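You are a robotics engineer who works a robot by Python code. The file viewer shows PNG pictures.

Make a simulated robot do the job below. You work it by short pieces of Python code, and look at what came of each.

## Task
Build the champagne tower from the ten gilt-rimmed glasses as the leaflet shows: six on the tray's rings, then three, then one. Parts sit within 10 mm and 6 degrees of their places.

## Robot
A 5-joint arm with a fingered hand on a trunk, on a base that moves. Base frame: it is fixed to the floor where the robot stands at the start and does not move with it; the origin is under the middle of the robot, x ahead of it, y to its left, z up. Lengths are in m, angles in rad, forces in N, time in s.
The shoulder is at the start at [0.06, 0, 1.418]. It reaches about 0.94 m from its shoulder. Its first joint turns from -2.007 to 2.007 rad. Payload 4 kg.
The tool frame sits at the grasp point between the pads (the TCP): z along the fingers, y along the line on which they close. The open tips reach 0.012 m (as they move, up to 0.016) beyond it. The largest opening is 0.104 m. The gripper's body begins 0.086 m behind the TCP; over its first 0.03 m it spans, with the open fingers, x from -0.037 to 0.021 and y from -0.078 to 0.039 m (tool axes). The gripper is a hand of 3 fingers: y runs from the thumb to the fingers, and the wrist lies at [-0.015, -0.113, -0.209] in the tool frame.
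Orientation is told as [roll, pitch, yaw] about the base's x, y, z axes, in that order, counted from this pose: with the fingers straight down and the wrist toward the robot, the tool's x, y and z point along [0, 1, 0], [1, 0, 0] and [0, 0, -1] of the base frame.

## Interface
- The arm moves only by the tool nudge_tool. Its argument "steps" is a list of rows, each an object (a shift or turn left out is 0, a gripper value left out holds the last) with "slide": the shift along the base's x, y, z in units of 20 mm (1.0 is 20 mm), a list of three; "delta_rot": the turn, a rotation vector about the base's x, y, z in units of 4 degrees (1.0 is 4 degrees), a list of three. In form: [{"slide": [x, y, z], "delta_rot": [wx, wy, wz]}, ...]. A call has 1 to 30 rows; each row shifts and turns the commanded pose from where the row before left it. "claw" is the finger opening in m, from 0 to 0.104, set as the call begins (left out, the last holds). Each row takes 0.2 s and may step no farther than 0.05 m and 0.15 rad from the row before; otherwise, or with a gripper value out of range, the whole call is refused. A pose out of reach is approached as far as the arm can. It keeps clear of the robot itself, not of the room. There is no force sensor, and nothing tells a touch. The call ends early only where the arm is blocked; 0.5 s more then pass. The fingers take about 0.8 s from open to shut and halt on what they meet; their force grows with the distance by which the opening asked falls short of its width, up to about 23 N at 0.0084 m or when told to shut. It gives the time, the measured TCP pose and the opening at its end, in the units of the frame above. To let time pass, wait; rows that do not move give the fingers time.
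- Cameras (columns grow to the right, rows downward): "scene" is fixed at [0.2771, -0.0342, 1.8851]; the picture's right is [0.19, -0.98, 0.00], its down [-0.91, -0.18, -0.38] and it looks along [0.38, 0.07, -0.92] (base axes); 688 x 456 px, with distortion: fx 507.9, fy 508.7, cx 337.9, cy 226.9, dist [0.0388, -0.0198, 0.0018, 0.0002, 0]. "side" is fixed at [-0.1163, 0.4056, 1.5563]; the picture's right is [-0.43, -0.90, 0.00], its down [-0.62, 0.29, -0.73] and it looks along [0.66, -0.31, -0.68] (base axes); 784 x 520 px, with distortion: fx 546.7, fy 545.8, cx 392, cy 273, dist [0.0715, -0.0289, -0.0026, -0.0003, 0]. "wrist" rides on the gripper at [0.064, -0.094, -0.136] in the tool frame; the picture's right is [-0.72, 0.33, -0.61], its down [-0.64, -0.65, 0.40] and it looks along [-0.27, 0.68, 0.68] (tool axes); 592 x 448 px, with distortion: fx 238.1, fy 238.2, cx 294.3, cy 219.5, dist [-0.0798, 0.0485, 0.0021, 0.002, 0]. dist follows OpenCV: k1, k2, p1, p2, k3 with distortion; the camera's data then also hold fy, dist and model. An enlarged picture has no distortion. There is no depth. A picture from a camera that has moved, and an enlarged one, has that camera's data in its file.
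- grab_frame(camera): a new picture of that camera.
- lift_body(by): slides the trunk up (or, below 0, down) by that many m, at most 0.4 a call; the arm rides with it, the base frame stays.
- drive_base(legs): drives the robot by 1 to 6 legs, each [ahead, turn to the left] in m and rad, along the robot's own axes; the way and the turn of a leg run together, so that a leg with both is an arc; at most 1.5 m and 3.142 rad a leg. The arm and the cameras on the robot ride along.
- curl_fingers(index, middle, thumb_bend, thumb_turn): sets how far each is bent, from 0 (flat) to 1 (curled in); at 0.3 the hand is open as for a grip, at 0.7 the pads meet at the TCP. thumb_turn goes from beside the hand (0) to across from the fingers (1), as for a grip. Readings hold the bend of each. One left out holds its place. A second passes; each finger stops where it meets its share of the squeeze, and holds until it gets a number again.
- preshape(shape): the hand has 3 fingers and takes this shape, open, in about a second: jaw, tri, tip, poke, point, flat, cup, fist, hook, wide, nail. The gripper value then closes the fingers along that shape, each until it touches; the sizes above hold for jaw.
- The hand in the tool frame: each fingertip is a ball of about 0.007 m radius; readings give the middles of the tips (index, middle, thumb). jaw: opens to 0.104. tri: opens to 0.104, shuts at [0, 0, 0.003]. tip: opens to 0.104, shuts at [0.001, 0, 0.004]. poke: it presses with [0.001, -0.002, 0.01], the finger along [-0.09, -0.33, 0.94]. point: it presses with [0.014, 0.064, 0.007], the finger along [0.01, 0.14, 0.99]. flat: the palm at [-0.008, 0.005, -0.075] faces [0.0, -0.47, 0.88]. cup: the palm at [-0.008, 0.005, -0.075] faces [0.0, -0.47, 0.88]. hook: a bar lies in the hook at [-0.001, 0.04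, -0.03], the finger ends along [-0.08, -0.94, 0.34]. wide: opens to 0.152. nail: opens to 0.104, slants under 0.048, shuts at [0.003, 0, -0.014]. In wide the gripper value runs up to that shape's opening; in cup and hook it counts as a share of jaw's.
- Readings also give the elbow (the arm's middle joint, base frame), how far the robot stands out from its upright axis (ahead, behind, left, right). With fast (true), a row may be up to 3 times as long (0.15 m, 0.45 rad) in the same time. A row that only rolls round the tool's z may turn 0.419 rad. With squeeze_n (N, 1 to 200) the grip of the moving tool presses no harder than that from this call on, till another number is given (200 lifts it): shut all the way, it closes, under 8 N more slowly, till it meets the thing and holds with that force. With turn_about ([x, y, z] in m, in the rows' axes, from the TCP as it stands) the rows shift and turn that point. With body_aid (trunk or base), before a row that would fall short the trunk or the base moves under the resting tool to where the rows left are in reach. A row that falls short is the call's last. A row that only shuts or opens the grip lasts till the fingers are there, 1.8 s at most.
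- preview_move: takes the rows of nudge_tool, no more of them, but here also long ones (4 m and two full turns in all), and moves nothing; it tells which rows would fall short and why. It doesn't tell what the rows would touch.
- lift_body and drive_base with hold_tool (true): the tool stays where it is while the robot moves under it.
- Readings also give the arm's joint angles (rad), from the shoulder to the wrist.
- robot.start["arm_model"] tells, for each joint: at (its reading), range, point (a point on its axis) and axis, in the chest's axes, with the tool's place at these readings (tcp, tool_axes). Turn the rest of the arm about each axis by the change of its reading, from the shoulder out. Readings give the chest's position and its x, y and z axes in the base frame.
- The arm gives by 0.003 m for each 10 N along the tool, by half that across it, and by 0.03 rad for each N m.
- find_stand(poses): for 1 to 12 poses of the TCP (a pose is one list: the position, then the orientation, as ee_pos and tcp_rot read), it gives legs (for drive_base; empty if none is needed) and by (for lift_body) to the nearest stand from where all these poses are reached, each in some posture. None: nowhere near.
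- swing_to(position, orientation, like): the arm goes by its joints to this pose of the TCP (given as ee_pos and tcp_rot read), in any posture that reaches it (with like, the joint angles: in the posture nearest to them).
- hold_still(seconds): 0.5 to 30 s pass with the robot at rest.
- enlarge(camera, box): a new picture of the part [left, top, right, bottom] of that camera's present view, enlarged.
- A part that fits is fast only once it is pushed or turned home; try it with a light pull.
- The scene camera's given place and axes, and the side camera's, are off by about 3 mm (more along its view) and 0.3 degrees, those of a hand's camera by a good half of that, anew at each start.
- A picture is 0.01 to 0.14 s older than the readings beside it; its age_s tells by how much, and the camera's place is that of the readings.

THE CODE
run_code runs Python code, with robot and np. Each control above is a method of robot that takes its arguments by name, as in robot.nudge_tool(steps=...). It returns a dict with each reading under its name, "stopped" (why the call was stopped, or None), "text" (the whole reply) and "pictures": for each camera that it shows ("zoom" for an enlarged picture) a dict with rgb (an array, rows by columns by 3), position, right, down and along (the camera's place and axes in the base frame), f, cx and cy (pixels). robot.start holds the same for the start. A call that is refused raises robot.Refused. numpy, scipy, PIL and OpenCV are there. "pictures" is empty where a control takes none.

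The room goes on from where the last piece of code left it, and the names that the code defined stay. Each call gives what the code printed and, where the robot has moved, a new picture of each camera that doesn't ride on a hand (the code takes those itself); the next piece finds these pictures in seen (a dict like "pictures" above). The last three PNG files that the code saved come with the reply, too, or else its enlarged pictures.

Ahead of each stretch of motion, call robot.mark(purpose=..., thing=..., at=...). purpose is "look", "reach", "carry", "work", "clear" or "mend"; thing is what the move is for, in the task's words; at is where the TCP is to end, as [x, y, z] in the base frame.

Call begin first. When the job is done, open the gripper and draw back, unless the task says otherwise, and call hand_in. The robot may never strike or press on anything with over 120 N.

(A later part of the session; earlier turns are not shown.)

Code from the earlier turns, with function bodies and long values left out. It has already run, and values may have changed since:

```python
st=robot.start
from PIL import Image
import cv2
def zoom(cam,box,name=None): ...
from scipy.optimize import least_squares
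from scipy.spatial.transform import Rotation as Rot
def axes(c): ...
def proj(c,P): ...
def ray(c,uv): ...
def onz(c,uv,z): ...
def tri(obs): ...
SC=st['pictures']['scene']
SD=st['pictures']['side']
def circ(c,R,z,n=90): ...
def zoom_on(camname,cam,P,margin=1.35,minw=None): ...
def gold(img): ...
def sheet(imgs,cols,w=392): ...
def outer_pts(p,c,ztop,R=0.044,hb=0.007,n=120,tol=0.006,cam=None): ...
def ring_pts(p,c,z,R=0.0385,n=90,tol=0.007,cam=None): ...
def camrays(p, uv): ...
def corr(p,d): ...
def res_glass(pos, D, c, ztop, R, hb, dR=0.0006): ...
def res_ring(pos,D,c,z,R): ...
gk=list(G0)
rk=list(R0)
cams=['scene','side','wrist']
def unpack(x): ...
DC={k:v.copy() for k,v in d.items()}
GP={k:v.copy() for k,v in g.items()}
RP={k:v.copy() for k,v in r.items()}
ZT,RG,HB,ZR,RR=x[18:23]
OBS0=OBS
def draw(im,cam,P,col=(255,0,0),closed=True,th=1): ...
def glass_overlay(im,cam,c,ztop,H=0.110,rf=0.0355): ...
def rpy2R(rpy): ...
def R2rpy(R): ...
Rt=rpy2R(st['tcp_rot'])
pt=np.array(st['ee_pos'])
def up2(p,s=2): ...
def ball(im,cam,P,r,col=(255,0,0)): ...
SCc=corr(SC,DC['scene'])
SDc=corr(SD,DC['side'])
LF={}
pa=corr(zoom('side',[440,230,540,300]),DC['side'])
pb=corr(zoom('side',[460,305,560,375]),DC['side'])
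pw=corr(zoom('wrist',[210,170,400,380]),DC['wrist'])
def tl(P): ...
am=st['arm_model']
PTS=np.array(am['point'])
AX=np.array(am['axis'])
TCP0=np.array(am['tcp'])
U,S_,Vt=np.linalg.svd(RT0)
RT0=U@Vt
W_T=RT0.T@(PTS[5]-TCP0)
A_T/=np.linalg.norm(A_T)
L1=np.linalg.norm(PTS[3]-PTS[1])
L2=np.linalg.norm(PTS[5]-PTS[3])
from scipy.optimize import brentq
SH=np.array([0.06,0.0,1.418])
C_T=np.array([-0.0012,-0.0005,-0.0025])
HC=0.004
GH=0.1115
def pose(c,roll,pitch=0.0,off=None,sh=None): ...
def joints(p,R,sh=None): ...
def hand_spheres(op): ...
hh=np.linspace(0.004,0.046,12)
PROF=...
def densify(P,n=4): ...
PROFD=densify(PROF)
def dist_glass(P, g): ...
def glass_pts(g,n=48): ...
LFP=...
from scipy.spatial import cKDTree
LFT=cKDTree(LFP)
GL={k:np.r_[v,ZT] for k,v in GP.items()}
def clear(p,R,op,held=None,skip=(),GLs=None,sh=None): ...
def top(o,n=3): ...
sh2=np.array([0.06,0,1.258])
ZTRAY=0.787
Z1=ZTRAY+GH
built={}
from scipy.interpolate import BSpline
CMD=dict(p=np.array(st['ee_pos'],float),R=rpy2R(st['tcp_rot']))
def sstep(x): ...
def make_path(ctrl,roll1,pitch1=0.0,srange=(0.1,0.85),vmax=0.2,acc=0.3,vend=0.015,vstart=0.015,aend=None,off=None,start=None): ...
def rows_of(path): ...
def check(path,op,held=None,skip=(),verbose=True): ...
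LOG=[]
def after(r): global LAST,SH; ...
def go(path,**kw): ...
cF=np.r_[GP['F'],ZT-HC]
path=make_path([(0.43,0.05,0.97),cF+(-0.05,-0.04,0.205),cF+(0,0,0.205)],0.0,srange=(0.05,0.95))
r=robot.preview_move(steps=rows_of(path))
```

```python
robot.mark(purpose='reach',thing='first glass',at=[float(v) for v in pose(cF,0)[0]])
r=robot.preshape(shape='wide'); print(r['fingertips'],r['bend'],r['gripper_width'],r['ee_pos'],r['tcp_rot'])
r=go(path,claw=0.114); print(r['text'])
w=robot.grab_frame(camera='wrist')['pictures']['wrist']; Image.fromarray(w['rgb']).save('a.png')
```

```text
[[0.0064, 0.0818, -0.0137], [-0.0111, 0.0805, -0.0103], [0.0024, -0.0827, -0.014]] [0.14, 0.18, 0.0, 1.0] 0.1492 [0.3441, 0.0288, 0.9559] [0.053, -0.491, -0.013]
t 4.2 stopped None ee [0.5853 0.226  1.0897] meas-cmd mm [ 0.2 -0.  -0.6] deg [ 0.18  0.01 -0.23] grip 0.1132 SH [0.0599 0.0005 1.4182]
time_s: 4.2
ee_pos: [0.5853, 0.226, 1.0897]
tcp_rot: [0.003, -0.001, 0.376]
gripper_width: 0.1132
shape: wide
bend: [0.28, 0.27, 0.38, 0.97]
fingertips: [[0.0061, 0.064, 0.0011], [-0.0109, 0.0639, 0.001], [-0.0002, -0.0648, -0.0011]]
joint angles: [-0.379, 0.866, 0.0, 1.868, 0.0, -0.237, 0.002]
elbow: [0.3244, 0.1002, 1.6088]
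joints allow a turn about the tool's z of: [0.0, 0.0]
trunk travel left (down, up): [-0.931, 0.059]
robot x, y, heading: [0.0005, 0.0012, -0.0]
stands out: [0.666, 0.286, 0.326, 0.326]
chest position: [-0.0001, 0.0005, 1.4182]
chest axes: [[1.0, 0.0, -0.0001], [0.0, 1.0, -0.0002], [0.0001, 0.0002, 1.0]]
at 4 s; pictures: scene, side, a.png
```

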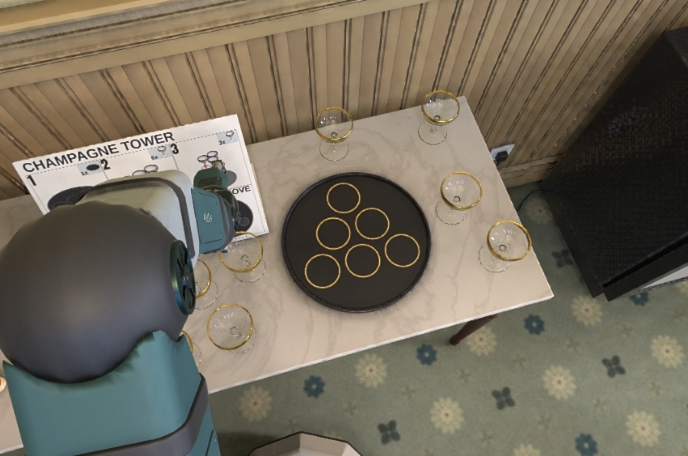

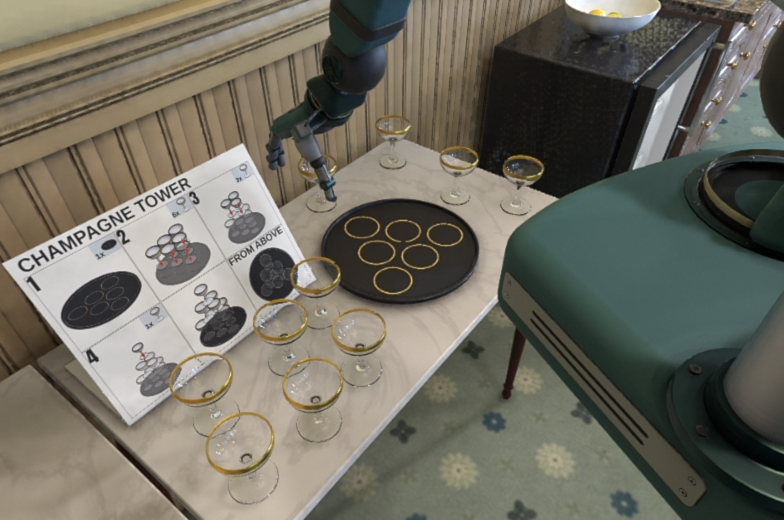

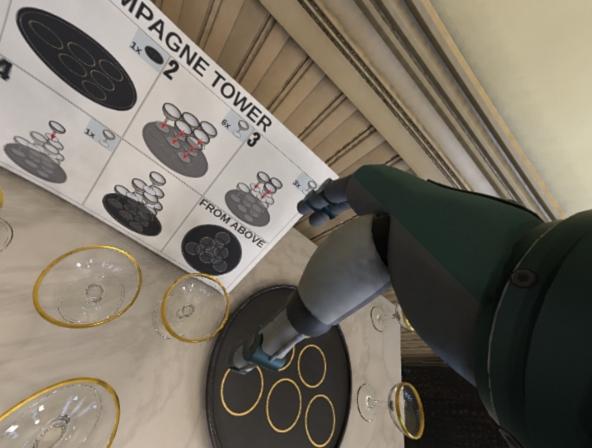

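```python
VIEWS=[(cn,0,k,{a:b for a,b in p.items() if a!='rgb'},Dc) for cn,k,p,Dc in OBS0]; NV=[0]
def observe(cn,keys,tol=0.004,store=True,show=None):
    cam=robot.grab_frame(camera=cn)['pictures'][cn]; NV[0]+=1; cc=corr(cam,DC[cn]); ims=[]; out=[]
    for k in keys:
        isg=k in GL
        c=GL[k] if isg else np.r_[RP[k],ZR]
        Q=(c-cc['position'])@axes(cc).T; uv=proj(cc,c)[0]; H,W=cam['rgb'].shape[:2]
        if Q[2]<=0 or abs(Q[0]/Q[2])>1.3 or abs(Q[1]/Q[2])>1.1 or not(0<uv[0]<W and 0<uv[1]<H): continue
        cc2=dict(cc); p=zoom_on(cn,cc2,circ(c,0.046,c[2])); pc=corr(p,DC[cn])
        uv=outer_pts(p,c[:2],c[2],RG,HB,tol=tol,cam=pc) if isg else ring_pts(p,c[:2],ZR,RR,tol=0.006,cam=pc)
        im=p['rgb'].copy(); draw(im,pc,circ(c,RG if isg else RR,c[2]),(0,255,255))
        for q in uv: cv2.circle(im,(int(round(q[0])),int(round(q[1]))),2,(255,0,0),-1)
        cv2.putText(im,cn+' '+k,(10,40),0,1.3,(255,0,0),3); ims.append(im)
        if len(uv)>25: out.append((cn,NV[0],k,{a:b for a,b in p.items() if a!='rgb'},camrays(p,uv)))
    if store: VIEWS.extend(out)
    if show and ims: Image.fromarray(sheet(ims,min(4,len(ims)))).save(show)
    return out
o=observe('wrist',['E','F','C','J','r3','r5','r6','r2'],show='a.png'); print([(a[2],len(a[4])) for a in o])
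o=observe('side',['J'],show='b.png'); o=observe('scene',['r6'])
r=robot.lift_body(by=-0.16); CMD['p']=CMD['p']+np.array([0,0,r['chest position'][2]-SH[2]]); after(r); print(r['text'])
o=observe('wrist',['E','F','r1','r2','r3','r4','r5','r6','G'],show='c.png'); print([(a[2],len(a[4])) for a in o])
```

```text
[('E', 120), ('F', 120), ('r3', 79), ('r5', 90), ('r6', 68), ('r2', 90)]
t 6.6 stopped None ee [0.5856 0.2276 0.9306] meas-cmd mm [ 0.5  1.6 -0.8] deg [ 0.22 -0.1  -0.23] grip 0.1132 SH [0.0582 0.0002 1.2593]
time_s: 6.6
ee_pos: [0.5856, 0.2276, 0.9306]
tcp_rot: [0.003, -0.003, 0.376]
gripper_width: 0.1132
shape: wide
bend: [0.28, 0.27, 0.38, 0.97]
fingertips: [[0.0061, 0.064, 0.0011], [-0.0109, 0.0639, 0.001], [-0.0002, -0.0648, -0.0011]]
joint angles: [-0.379, 0.869, 0.0, 1.868, 0.0, -0.241, 0.003]
elbow: [0.3266, 0.1027, 1.4498]
trunk travel left (down, up): [-0.771, 0.219]
robot x, y, heading: [0.0005, 0.0012, -0.0]
stands out: [0.666, 0.286, 0.326, 0.326]
chest position: [-0.0018, 0.0002, 1.2593]
chest axes: [[1.0, 0.0, 0.0], [0.0, 1.0, -0.0001], [0.0, 0.0001, 1.0]]
[('E', 97), ('r1', 47), ('r2', 90), ('r3', 52), ('r4', 68), ('r5', 64), ('r6', 75)]
at 7 s; pictures: scene, side, a.png, b.png, c.png
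```

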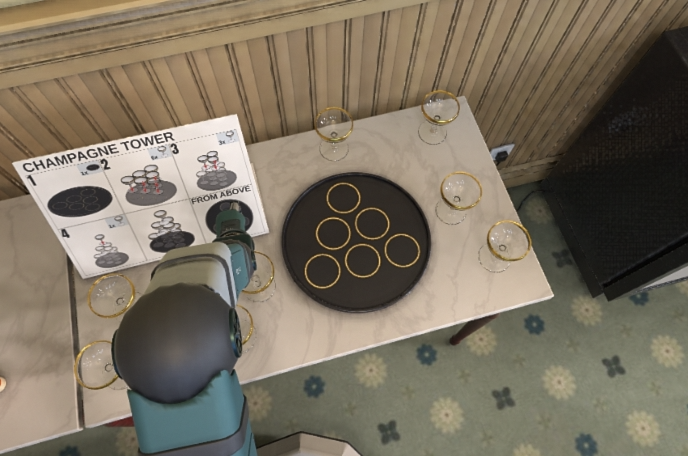

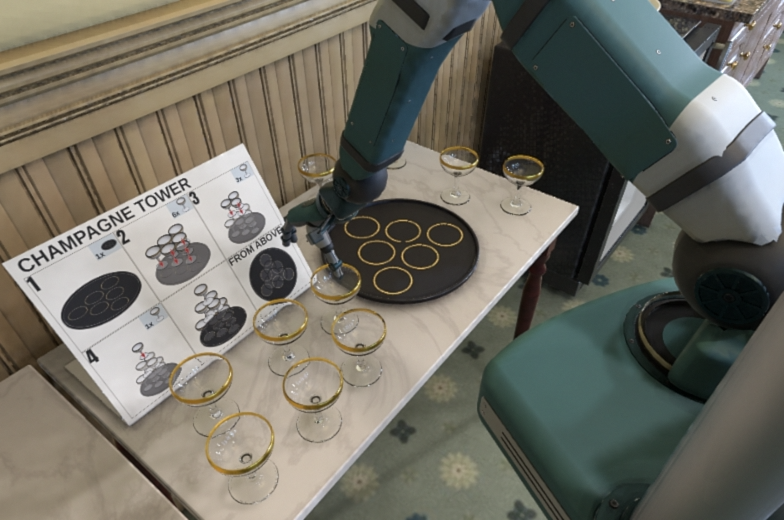

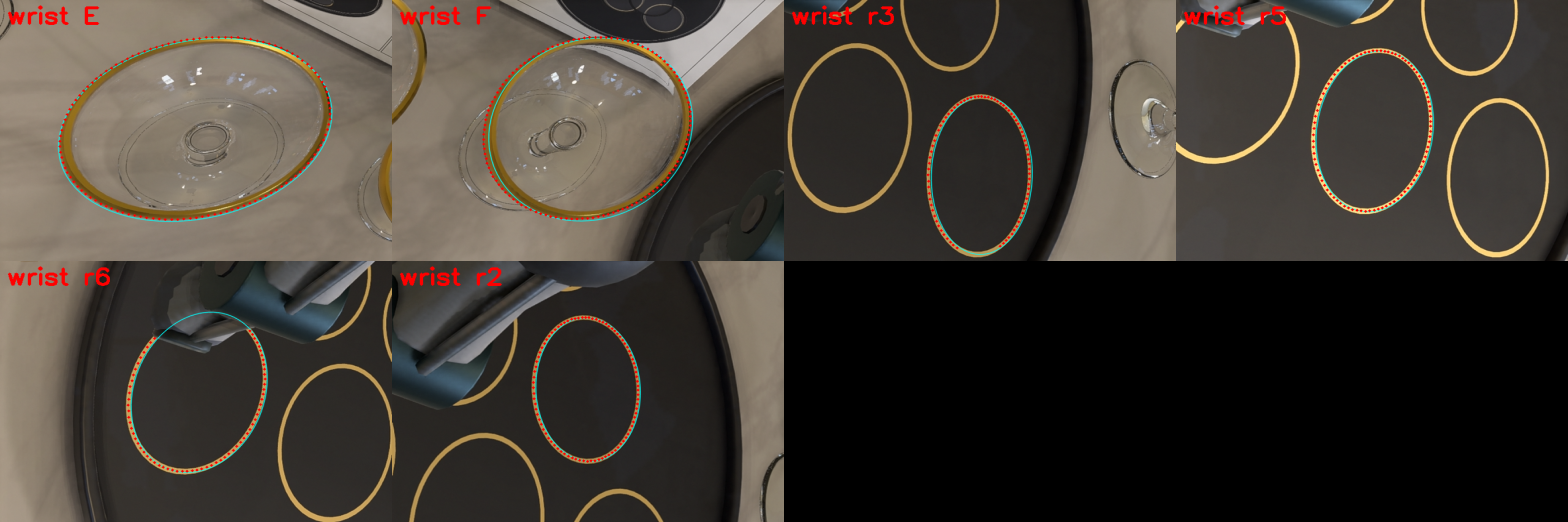

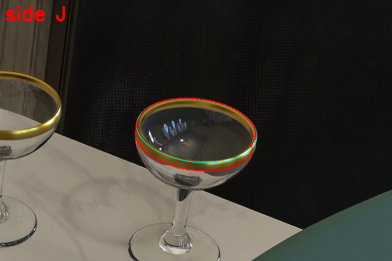

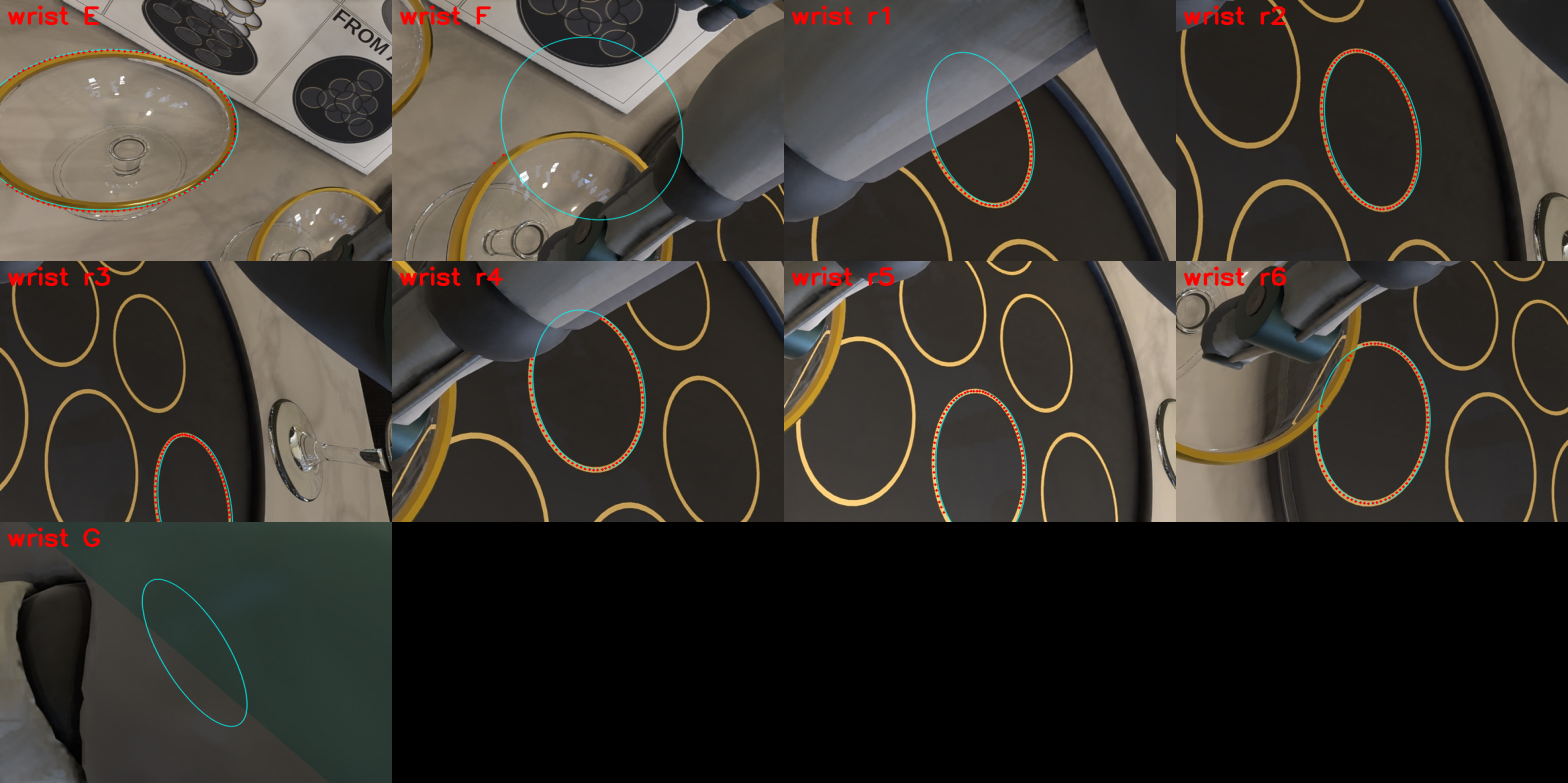

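```python
S1=seen['scene']; S2=seen['side']
print({a:b for a,b in S1.items() if a!='rgb'}); print({a:b for a,b in S2.items() if a!='rgb'})
P,res=tri([(corr(S1,DC['scene']),(253,272)),(corr(S2,DC['side']),(336,283))]); print(P,res)
F_OLD=GL['F'].copy()
GL['F']=np.r_[onz(corr(S2,DC['side']),(336,283),ZT-0.003)[0,:2],ZT]; print(GL['F'],F_OLD)
observe('side',list(GL)+['r1','r3','r6'],store=False,show='a.png',tol=0.006)
observe('wrist',['F'],store=False,show='b.png',tol=0.006)
z=zoom('side',[260,190,400,350],'c.png')
```

```text
{'position': array([ 0.2771, -0.0342,  1.8851]), 'right': array([ 0.1935, -0.9811,  0.    ]), 'down': array([-0.9062, -0.1787, -0.3833]), 'along': array([ 0.3761,  0.0742, -0.9236]), 'f': 507.9, 'cx': 337.9, 'cy': 226.9, 'fy': 508.7, 'dist': array([ 0.0388, -0.0198,  0.0018,  0.0002,  0.    ]), 'model': 'radial', 'age_s': 0.044}
{'position': array([-0.1163,  0.4056,  1.5563]), 'right': array([-0.4268, -0.9044,  0.    ]), 'down': array([-0.6187,  0.292 , -0.7293]), 'along': array([ 0.6596, -0.3112, -0.6842]), 'f': 546.7, 'cx': 392.0, 'cy': 273.0, 'fy': 545.8, 'dist': array([ 0.0715, -0.0289, -0.0026, -0.0003,  0.    ]), 'model': 'radial', 'age_s': 0.082}
[0.5518 0.1946 0.8822] [0.0042 0.0042]
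[0.5489 0.1993 0.8918] [0.5851 0.2247 0.8918]
at 7 s; pictures: a.png, b.png, c.png
```

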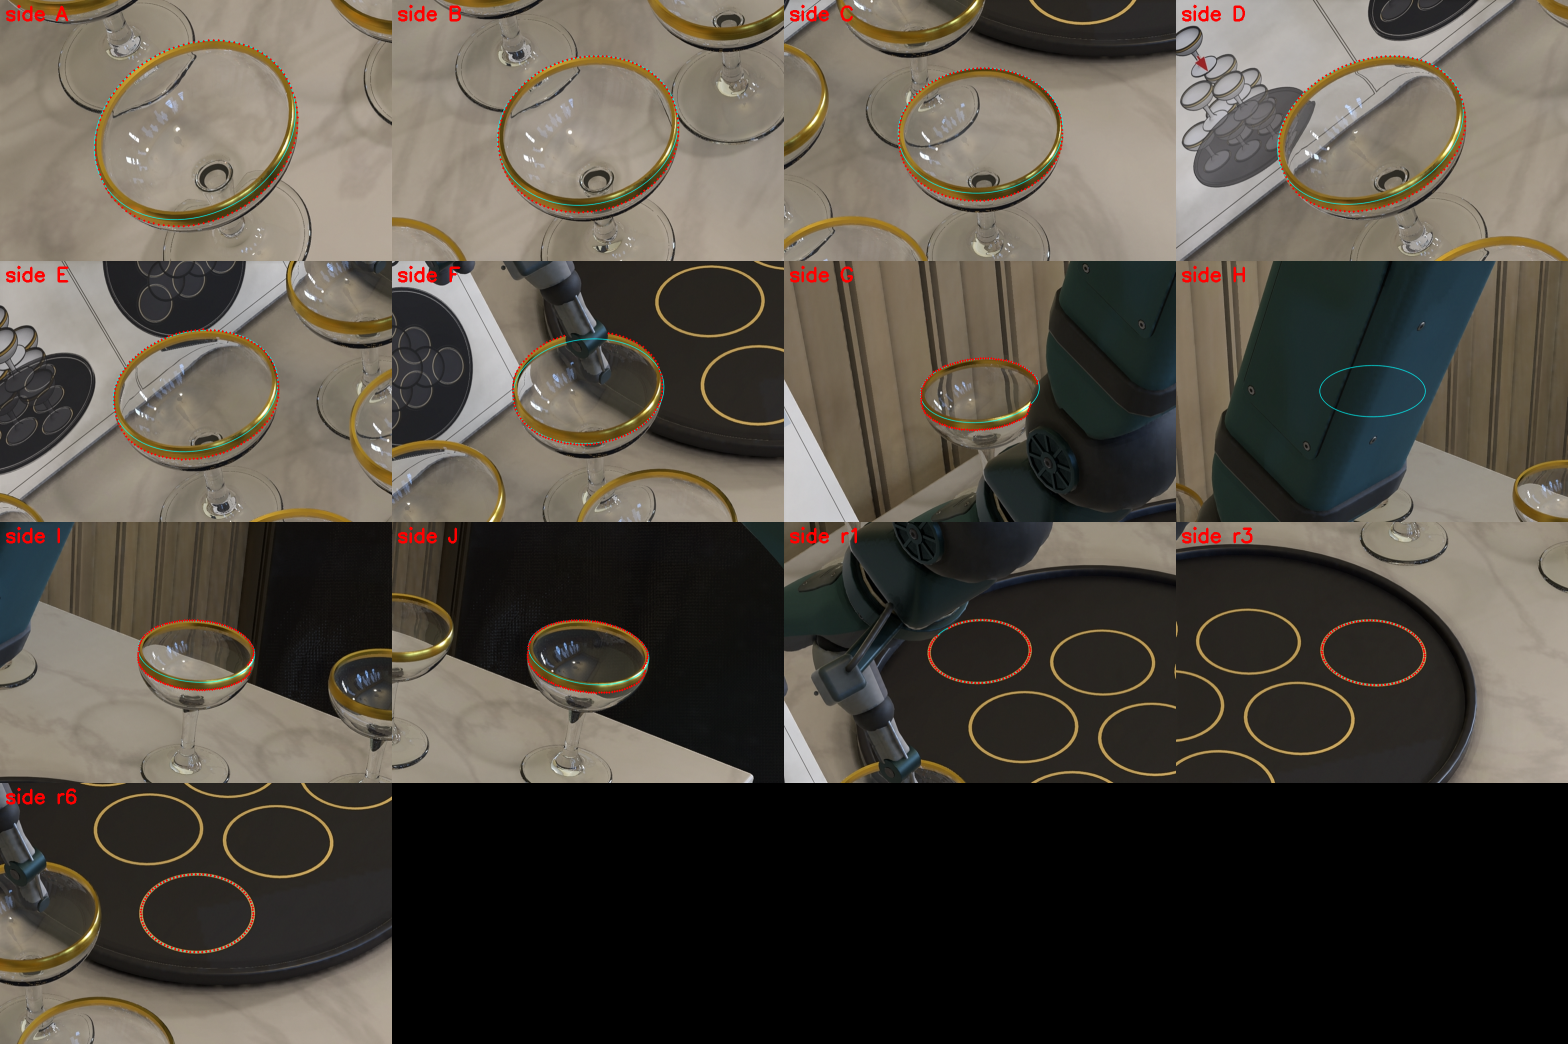

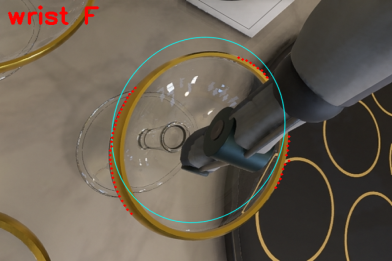

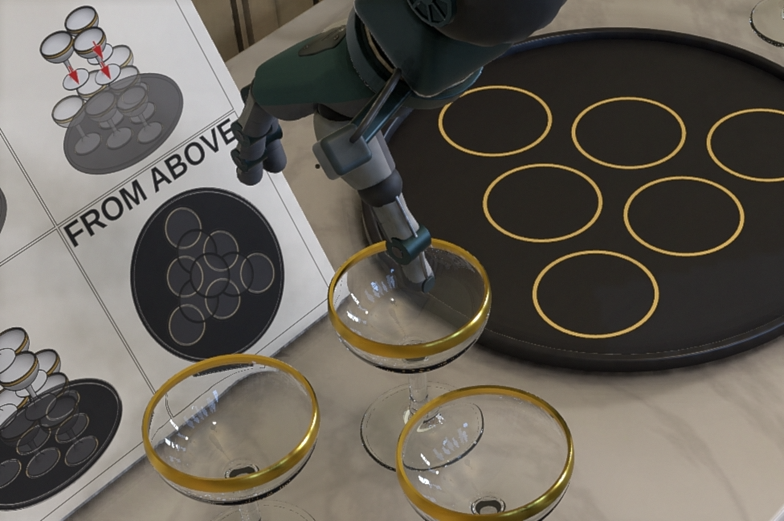

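```python
def bundle(views,gkeys,fixshape=True):
    vids=sorted({v[1] for v in views if v[0]=='wrist'})
    x0=np.r_[np.concatenate([DC[c] for c in cams]),ZT,RG,HB,ZR,RR,np.ravel([GP[k] for k in gkeys]),np.ravel([RP[k] for k in rk]),np.zeros(6*len(vids))]
    ng=len(gkeys)
    def up(x):
        d={c:x[6*i:6*i+6] for i,c in enumerate(cams)}
        g={k:x[23+2*i:25+2*i] for i,k in enumerate(gkeys)}; o=23+2*ng
        r={k:x[o+2*i:o+2+2*i] for i,k in enumerate(rk)}; o+=12
        vv={k:x[o+6*i:o+6+6*i] for i,k in enumerate(vids)}
        return d,x[18:23],g,r,vv
    def F(x,split=False):
        d,(zt,R,hb,zr,Rr),g,r,vv=up(x); E=[]
        for cn,vid,k,p,Dc in views:
            pc=corr(p,d[cn]+(vv[vid] if cn=='wrist' else 0)); D=Dc@axes(pc)
            E.append(res_glass(pc['position'],D,g[k],zt,R,hb) if k in g else res_ring(pc['position'],D,r[k],zr,Rr))
        if split: return E
        E=np.concatenate(E)/0.0003; E=np.sign(E)*np.sqrt(2*np.log1p(E**2/2))*0.25
        pr=[d[c]/(np.array([.003,.003,.005,.005,.005,.005])*(0.55 if c=='wrist' else 1)) for c in cams]+[v/np.array([.0007]*3+[.002]*3) for v in vv.values()]
        return np.r_[E,np.concatenate(pr)]
    s=least_squares(F,x0,x_scale=0.001,max_nfev=20)
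    return up(s.x),F(s.x,True),np.sqrt(np.diag(np.linalg.inv(s.jac.T@s.jac)))
(d,shape,g,r,vv),E,sd=bundle(VIEWS,gk)
print(d);print(shape);print({k:np.round((g[k]-GP[k])*1000,1) for k in g});print({k:np.round((r[k]-RP[k])*1000,1) for k in r});print(vv);print(sd[18:27])
print([(v[0][:2],v[1],v[2],round(float(np.median(abs(e)))*1000,2)) for v,e in zip(VIEWS,E) if v[1]>0])
DC={k:v.copy() for k,v in d.items()}; GP={k:v.copy() for k,v in g.items()}; RP={k:v.copy() for k,v in r.items()}; ZT,RG,HB,ZR,RR=shape
Fnow=GL['F'].copy(); GL={k:np.r_[v,ZT] for k,v in GP.items()}; GL['F']=Fnow

def tilt_cam(cam,c,t):
    """camera expressed in a frame where the tilted glass (rim centre c) stands upright"""
    Rm=Rot.from_rotvec([t[0],t[1],0]).as_matrix(); q=dict(cam)
    q['position']=c+Rm.T@(cam['position']-c); q['right'],q['down'],q['along']=axes(cam)@Rm; return q
def fit_glass(c0,camlist=('wrist','side','scene'),t0=(0,0),tols=(0.010,0.004,0.002),show=None,tilt=True,zprior=None,verbose=True,name=''):
    c=np.array(c0,float); t=np.array(t0,float); ps=[]
    for cn in camlist:
        cam=robot.grab_frame(camera=cn)['pictures'][cn]; cc=corr(cam,DC[cn])
        Q=(c-cc['position'])@axes(cc).T; uv=proj(cc,c)[0]; H,W=cam['rgb'].shape[:2]
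        if Q[2]<=0 or abs(Q[0]/Q[2])>1.3 or abs(Q[1]/Q[2])>1.1 or not(0<uv[0]<W and 0<uv[1]<H): continue
        p=zoom_on(cn,cc,circ(c,0.046,c[2]),margin=1.45); ps.append((cn,corr(p,DC[cn])))
    for tol in tols:
        pts=[(cn,pc,outer_pts(pc,c[:2],c[2],RG,HB,tol=tol,cam=tilt_cam(pc,c,t))) for cn,pc in ps]
        use=[(cn,pc,camrays(pc,uv)) for cn,pc,uv in pts if len(uv)>=12]
        if not use: print(name,'not seen'); return None
        def F(x,split=False):
            E=[]
            for i,(cn,pc,Dc) in enumerate(use):
                q=tilt_cam(pc,x[:3],x[3:5]); E.append(res_glass(q['position'],Dc@axes(q),x[:2],x[2],RG,HB))
            if split: return E
            sc=max(0.0004,tol/6); E=np.concatenate(E)/sc; E=np.sign(E)*np.sqrt(2*np.log1p(E**2/2))*0.3
            return np.r_[E,x[3:5]/(0.2 if tilt else 1e-4),(x[2]-c0[2])/(zprior or 0.02)]
        s=least_squares(F,np.r_[c,t],x_scale=[.001]*3+[.02]*2); c=s.x[:3]; t=s.x[3:5]
    E=F(s.x,True)
    if verbose: print(name,'rim',c,'shift mm',np.round((c-c0)*1000,1),'tilt deg',np.round(np.degrees(t),1),[(u[0],len(e),round(float(np.median(abs(e)))*1000,2)) for u,e in zip(use,E)])
    if show:
        ims=[]
        for cn,pc,uv in pts:
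            im=pc['rgb'].copy(); q=tilt_cam(pc,c,t); draw(im,q,circ(c,RG,c[2]),(0,255,255)); draw(im,q,circ(c,0.036,c[2]-0.110),(0,0,255))
            for a in uv: cv2.circle(im,(int(round(a[0])),int(round(a[1]))),2,(255,0,0),-1)
            ims.append(im)
        Image.fromarray(sheet(ims,len(ims),w=560)).save(show)
    return c,t
res=fit_glass(GL['F'],show='a.png',tols=(0.014,0.008,0.004,0.002))
```

```text
{'scene': array([-0.    ,  0.0017,  0.0046, -0.0046,  0.0044, -0.0031]), 'side': array([ 0.0008, -0.0007, -0.0035,  0.0009,  0.0009,  0.0012]), 'wrist': array([-0.0001,  0.0002, -0.0018, -0.0014, -0.0012, -0.0012])}
[0.8916 0.0442 0.007  0.7873 0.0382]
{'A': array([-1.3,  0.1]), 'B': array([-1.3,  0.1]), 'C': array([-1.3,  0.1]), 'D': array([-1.3,  0. ]), 'E': array([-1.3,  0. ]), 'F': array([-1.5,  0.2]), 'G': array([-1.6,  0. ]), 'H': array([-1.6,  0.1]), 'I': array([-1.5,  0.1]), 'J': array([-1.6,  0.2])}
{'r1': array([-1.6,  0.1]), 'r2': array([-1.5,  0.1]), 'r3': array([-1.6,  0.1]), 'r4': array([-1.5,  0.1]), 'r5': array([-1.5,  0.1]), 'r6': array([-1.5,  0.1])}
{0: array([-0.0003,  0.0001,  0.0001, -0.0004,  0.0001,  0.0002]), 1: array([ 0.0004,  0.0004, -0.0002,  0.0004, -0.0014, -0.001 ]), 4: array([-0.0001, -0.0005, -0.    , -0.0007,  0.0006,  0.0002])}
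[0.0014 0.0001 0.0001 0.0015 0.0001 0.0014 0.0014 0.0013 0.0014]
[('wr', 1, 'E', 0.12), ('wr', 1, 'F', 0.2), ('wr', 1, 'r3', 0.04), ('wr', 1, 'r5', 0.03), ('wr', 1, 'r6', 0.03), ('wr', 1, 'r2', 0.07), ('si', 2, 'J', 0.18), ('sc', 3, 'r6', 0.07), ('wr', 4, 'E', 0.14), ('wr', 4, 'r1', 0.03), ('wr', 4, 'r2', 0.03), ('wr', 4, 'r3', 0.05), ('wr', 4, 'r4', 0.07), ('wr', 4, 'r5', 0.02), ('wr', 4, 'r6', 0.04)]
 rim [0.5453 0.1916 0.8907] shift mm [-3.6 -7.7 -1.1] tilt deg [-1.7 -0.3] [('wrist', 108, 0.17), ('side', 19, 1.09), ('scene', 68, 0.15)]
at 7 s; pictures: a.png
```

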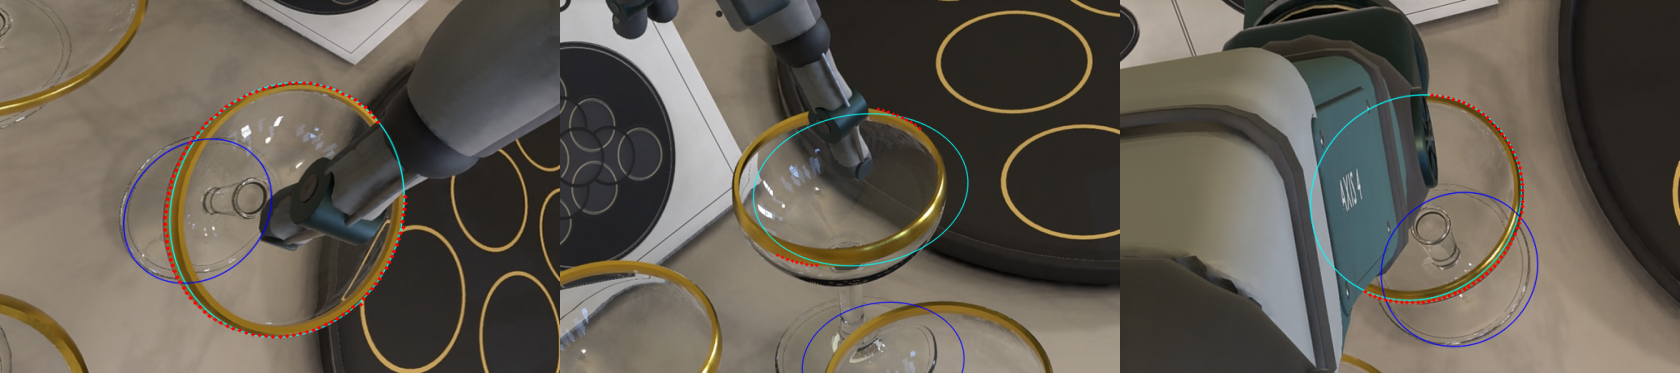

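```python
r=robot.hold_still(seconds=1.0); after(r)
a=robot.grab_frame(camera='side')['pictures']['side']; b=robot.grab_frame(camera='wrist')['pictures']['wrist']
print(a['age_s'],b['age_s'])
Image.fromarray(b['rgb']).save('b.png')
res2=fit_glass(np.r_[res[0][:2],ZT],show='a.png',tols=(0.014,0.008,0.004,0.002))
```

```text
t 7.6 stopped None ee [0.5855 0.2276 0.9301] meas-cmd mm [ 0.4  1.6 -1.3] deg [ 0.22 -0.1  -0.23] grip 0.1132 SH [0.0583 0.0003 1.2593]
0.083 0.023
 rim [0.545  0.1915 0.8917] shift mm [-0.3 -0.1  0. ] tilt deg [-0.4  0. ] [('wrist', 106, 0.26), ('side', 109, 0.22), ('scene', 68, 0.14)]
at 8 s; pictures: scene, side, b.png, a.png
```

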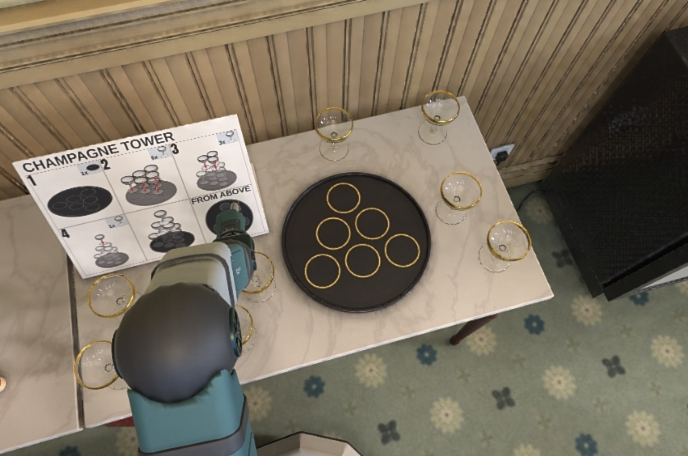

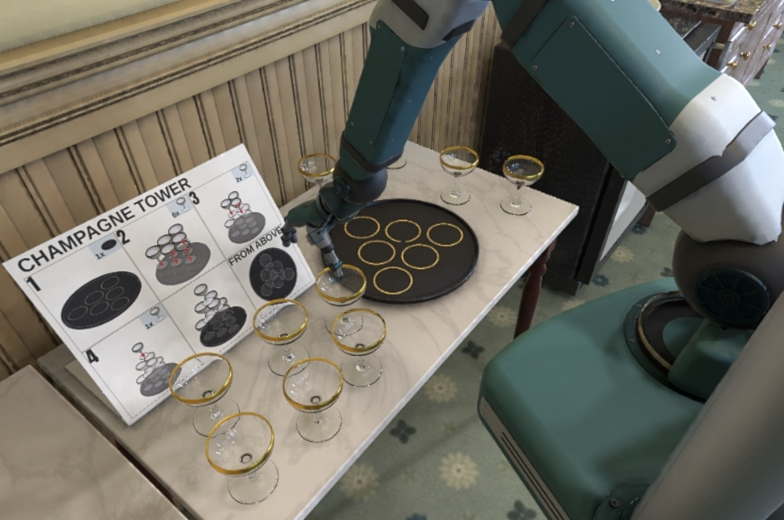

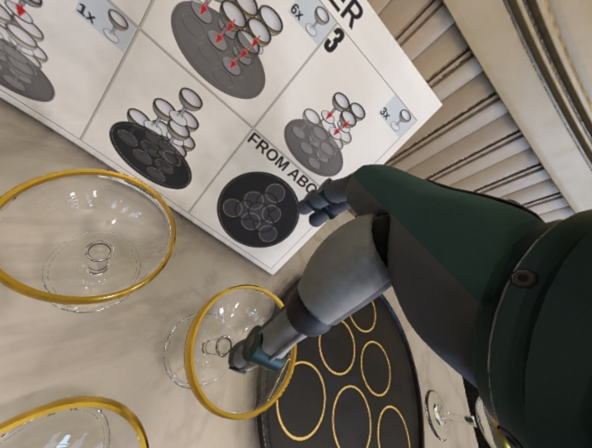

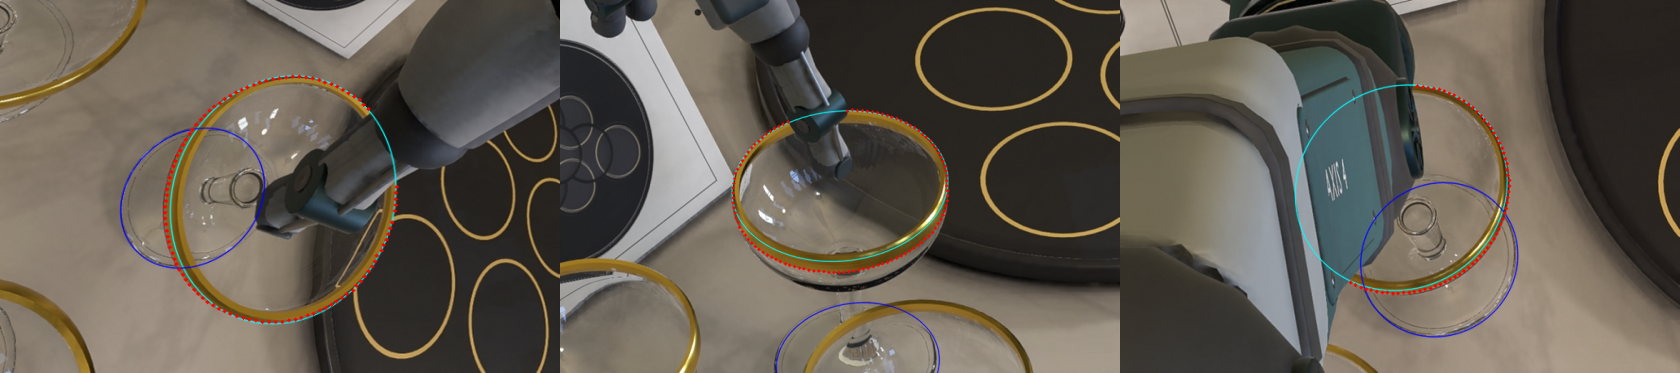

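```python
GL['F']=np.r_[res2[0][:2],ZT]
C_T=np.array([-0.0012,-0.0005,0.0])
CMD['p']=CMD['p']+np.array([0.0003,0.0008,-0.0009])
SH0=SH.copy()
_hs=hand_spheres
def hand_spheres(op):
    P,r,lab=_hs(op); P=P.copy()
    dz=np.interp(op,[0.087,0.104,0.114],[0.003,0,-0.003])
    w=np.clip((P[:,2]+0.06)/0.064,0,1)*(lab<3); P[:,2]+=dz*w
    return P,r,lab
cF=GL['F']-(0,0,HC)
path=make_path([cF+(0.003,0.003,0.045),cF+(0,0,0.035),cF+(0,0,0.02),cF],0.0,vmax=0.1,aend=0.08)
check(path,0.114)
robot.mark(purpose='reach',thing='first glass',at=[float(v) for v in path[-1][0]])
r=go(path)
def inhand(c,t=(0,0)):
    mp=np.array(LAST['ee_pos']); mR=rpy2R(LAST['tcp_rot']); up=Rot.from_rotvec([t[0],t[1],0]).apply([0,0,1])
    return (c-HC*up-mp)@mR
res=fit_glass(GL['F'],show='a.png',tols=(0.005,0.002)); print('bowl centre in tool',inhand(*res)*1000)
z=zoom('side',[290,230,400,320],'b.png')
```

```text
8 rows; clearances mm: [('F:idx', 7.9, 7), ('C:thumb', 9.6, 7), ('F:thumb', 16.2, 5), ('leaf', 69.5, 0), ('E:thumb', 71.2, 0)]
t 9.5 stopped None ee [0.5443 0.1925 0.8872] meas-cmd mm [-0.8 -0.3 -0.4] deg [-0.03 -0.07  0.02] grip 0.1132 SH [0.0583 0.0003 1.2593]
 rim [0.5462 0.1913 0.891 ] shift mm [ 1.2 -0.2 -0.6] tilt deg [-0.8 -0.2] [('wrist', 64, 1.16), ('side', 86, 0.15), ('scene', 33, 0.47)]
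bowl centre in tool [-1.8463  1.339   0.1806]
at 10 s; pictures: scene, side, a.png, b.png
```

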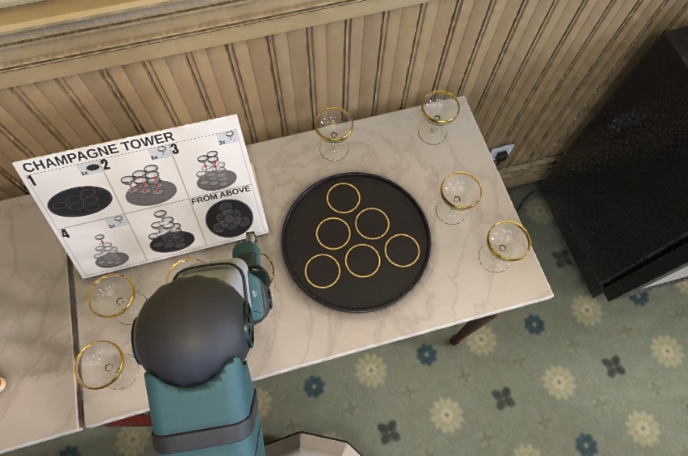

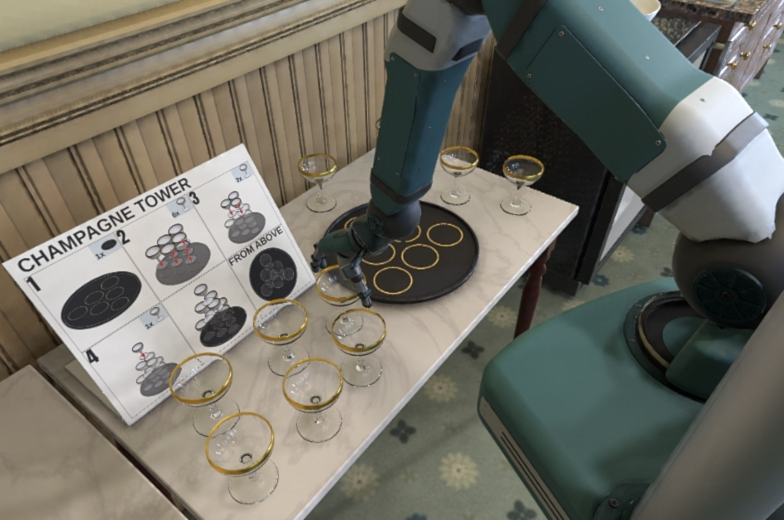

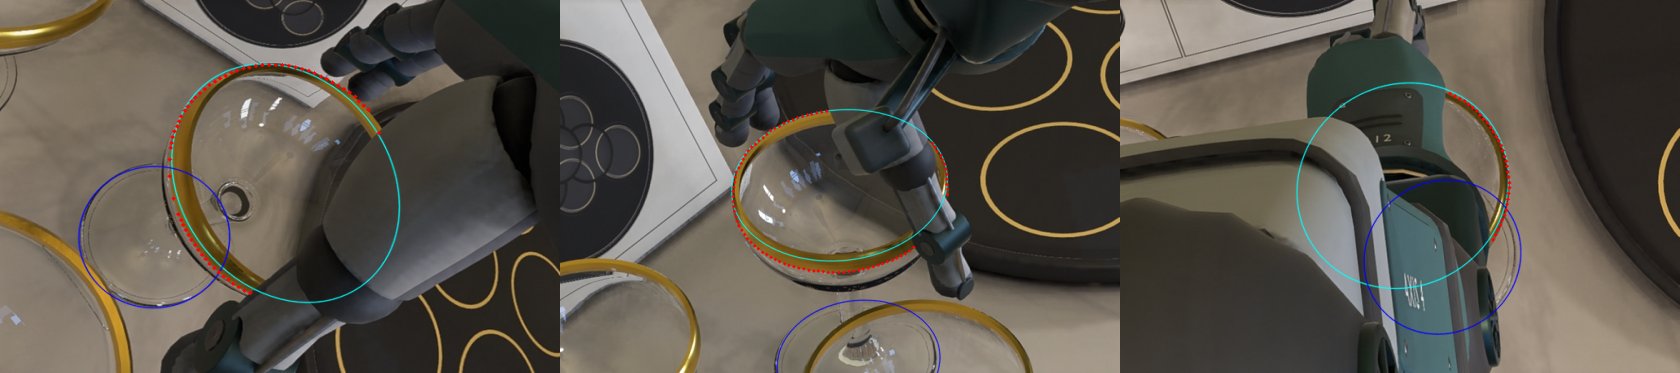

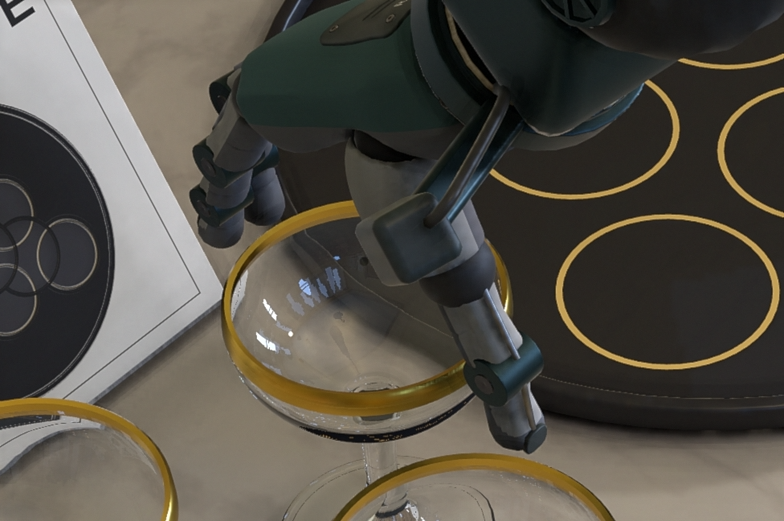

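```python
def grip(claw,n=1,**kw):
    r=robot.nudge_tool(steps=[{'slide':[0,0,0],'delta_rot':[0,0,0]}]*n,claw=claw,**kw); after(r); print('tips',r['fingertips'],'bend',r['bend']); return r
r=grip(0.07,squeeze_n=8); print(r['text'])
res=fit_glass(GL['F'],show='a.png',tols=(0.005,0.002)); print('bowl centre in tool',inhand(*res)*1000)
z=zoom('side',[290,230,400,320],'b.png')
z=zoom('wrist',[170,160,400,380],'c.png')
```

```text
t 10.8 stopped None ee [0.5443 0.1924 0.8875] meas-cmd mm [-0.8 -0.4 -0.1] deg [ 0.   -0.18  0.02] grip 0.0823 SH [0.0582 0.0002 1.2594]
tips [[0.0056, 0.0458, 0.0039], [-0.0112, 0.047, 0.0046], [0.0005, -0.0499, 0.0031]] bend [0.4, 0.39, 0.37, 0.98]
time_s: 10.8
ee_pos: [0.5443, 0.1924, 0.8875]
tcp_rot: [-0.001, -0.003, 0.348]
gripper_width: 0.0823
shape: wide
bend: [0.4, 0.39, 0.37, 0.98]
fingertips: [[0.0056, 0.0458, 0.0039], [-0.0112, 0.047, 0.0046], [0.0005, -0.0499, 0.0031]]
joint angles: [-0.347, 0.925, 0.0, 2.0, 0.0, -0.433, -0.002]
elbow: [0.3377, 0.0993, 1.434]
joints allow a turn about the tool's z of: [0.0, 0.0]
trunk travel left (down, up): [-0.771, 0.219]
robot x, y, heading: [0.0005, 0.0012, -0.0]
stands out: [0.619, 0.286, 0.326, 0.326]
chest position: [-0.0018, 0.0002, 1.2594]
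chest axes: [[1.0, 0.0, 0.0], [0.0, 1.0, -0.0001], [0.0, 0.0001, 1.0]]
 rim [0.5436 0.1895 0.8888] shift mm [-1.4 -2.1 -2.9] tilt deg [-0.5 -0.3] [('wrist', 64, 0.5), ('side', 87, 0.19), ('scene', 33, 1.75)]
bowl centre in tool [-2.5722 -1.6573  2.7423]
at 11 s; pictures: scene, side, a.png, b.png, c.png
```

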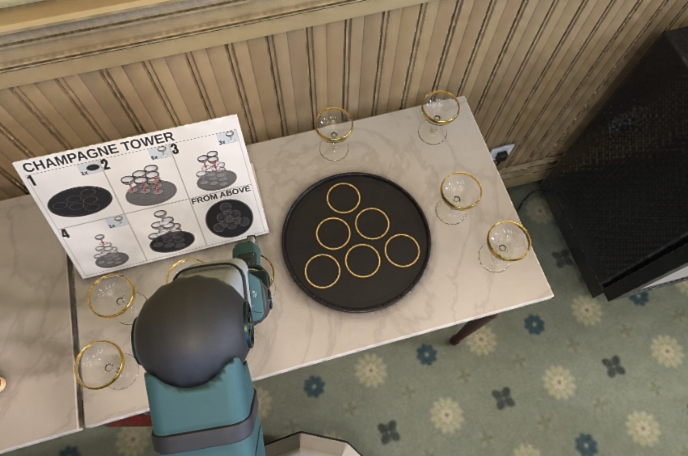

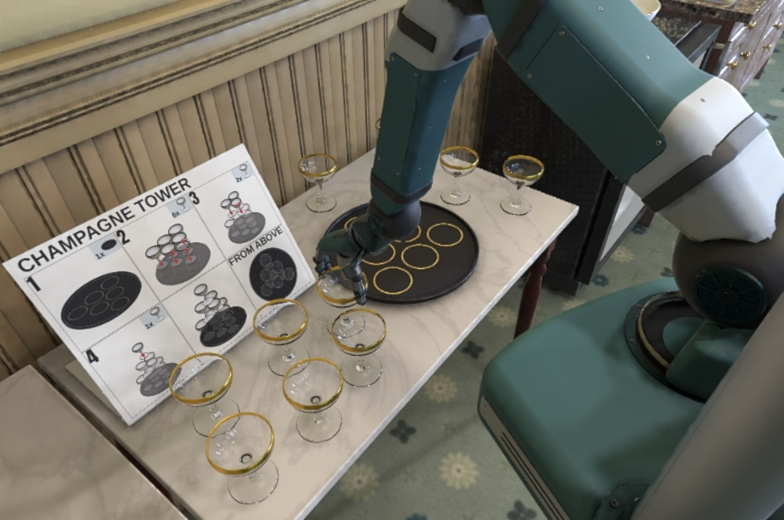

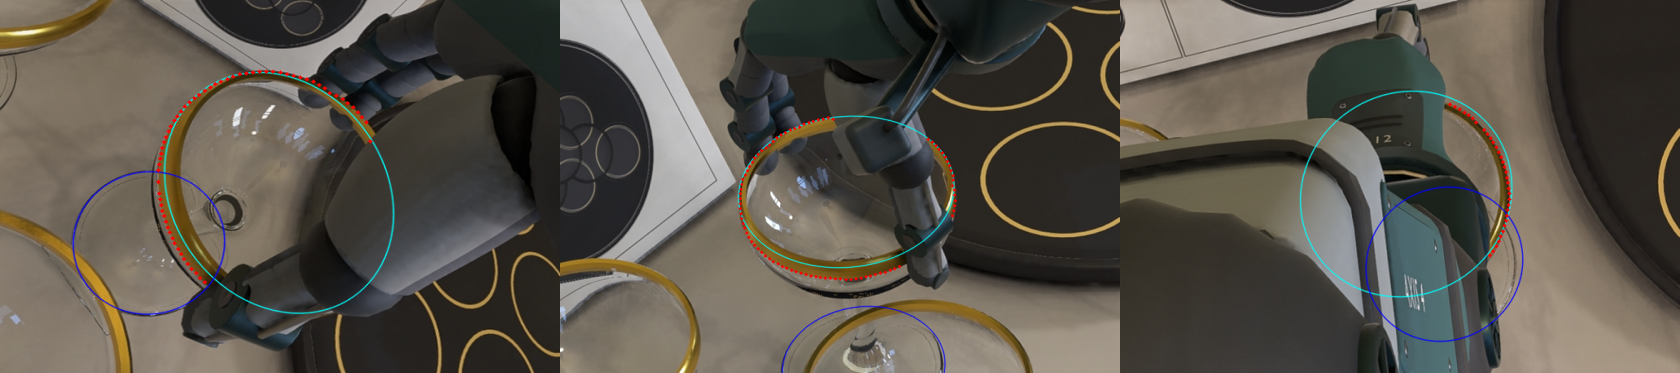

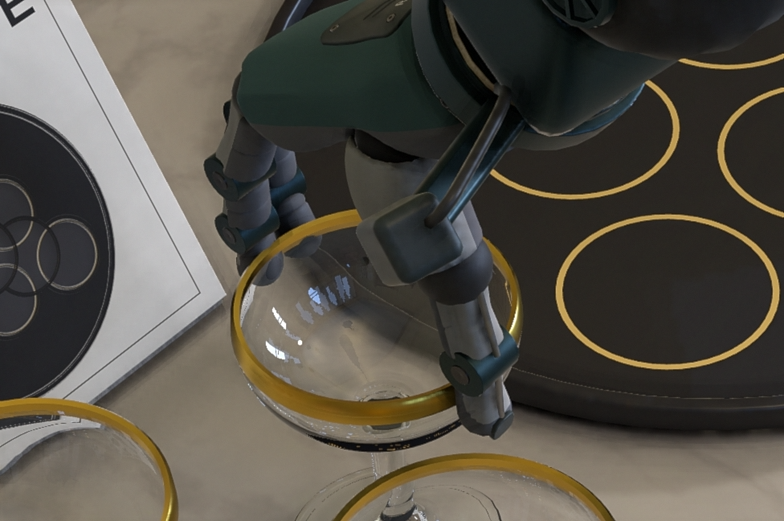

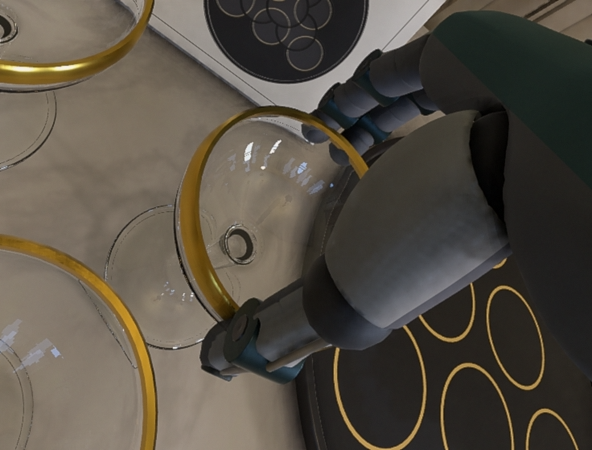

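```python
BAND=np.array([[0.0432,-0.0004],[0.0440,0.001],[0.0443,0.004],[0.0442,0.007]])
def res_band(pos,D,c,ztop,band):
    best=None
    B=np.vstack([band[:1]]+[[(band[i]+band[i+1])/2,band[i+1]] for i in range(len(band)-1)])
    for R,h in B:
        e=res_one(pos,D,c,ztop-h,R); best=e if best is None else np.minimum(best,e)
    return best
def res_one(pos,D,c,z,R):
    t=(z-pos[2])/D[:,2]; Q=pos[:2]+D[:,:2]*t[:,None]-np.array(c)
    r=np.linalg.norm(Q,axis=1); n=Q/r[:,None]
    T=np.c_[-n[:,1],n[:,0],np.zeros(len(n))]; M=np.cross(T,D); M/=np.linalg.norm(M,axis=1)[:,None]
    return (r-R)*abs(np.sum(M[:,:2]*n,1))
GV=[(cn,vid,k,corr(p,DC[cn]+(vv[vid] if cn=='wrist' else 0)),Dc) for cn,vid,k,p,Dc in VIEWS if k in GP]
def Fb(b):
    B=b.reshape(-1,2); E=np.concatenate([res_band(pc['position'],Dc@axes(pc),GP[k],ZT,B) for cn,vid,k,pc,Dc in GV])/0.0002
    return np.r_[np.sign(E)*np.sqrt(2*np.log1p(E**2/2)),(b-BAND.ravel())/0.0003]
s=least_squares(Fb,BAND.ravel(),x_scale=1e-4); BAND=s.x.reshape(-1,2); print(BAND*1000, np.median(abs(s.fun))*0.2)
_res_glass_old=res_glass
def res_glass(pos,D,c,ztop,R,hb,dR=0): return res_one(pos,D,c,ztop,R) if hb==0 else res_band(pos,D,c,ztop,BAND)
(d,shape,g,r,vv),E,sd=bundle(VIEWS,gk) if False else ((DC,None,GP,RP,vv),None,None)
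for cl in (('side',),('side','scene'),('wrist',)):
    res=fit_glass(GL['F'],camlist=cl,tols=(0.005,0.002),zprior=0.0005,name=str(cl)); print('   in tool',inhand(*res)*1000)
for k in 'ABE': fit_glass(GL[k],camlist=('side',),tols=(0.003,0.002),name=k)
```

```text
[[43.1903 -0.397 ]
 [43.9582 -0.2416]
 [44.095   5.6078]
 [43.6342  6.9234]] 0.1235823023341957
('side',) rim [0.5405 0.1902 0.8916] shift mm [-4.5 -1.3 -0. ] tilt deg [-0.4  0.1] [('side', 87, 0.13)]
   in tool [-0.755  -4.3268 -0.0992]
('side', 'scene') rim [0.5405 0.1902 0.8916] shift mm [-4.5 -1.3 -0.1] tilt deg [-0.4  0.1] [('side', 86, 0.15), ('scene', 33, 0.06)]
   in tool [-0.7866 -4.3404 -0.0701]
('wrist',) rim [0.5428 0.1889 0.8916] shift mm [-2.2 -2.6  0. ] tilt deg [-1.5 -1.7] [('wrist', 66, 0.13)]
   in tool [-2.8905 -2.5221 -0.1476]
A rim [0.3156 0.4251 0.8918] shift mm [-0.1 -0.1  0.2] tilt deg [-0.1  0. ] [('side', 120, 0.1)]
B rim [0.365  0.3062 0.8909] shift mm [ 0.5 -0.  -0.7] tilt deg [-0.2  0. ] [('side', 120, 0.11)]
E rim [0.5078 0.3122 0.8899] shift mm [ 1.5 -0.1 -1.7] tilt deg [-0.1 -0.1] [('side', 120, 0.14)]
at 11 s; pictures: 161_zoom.png, 163_zoom.png, 165_zoom.png
```

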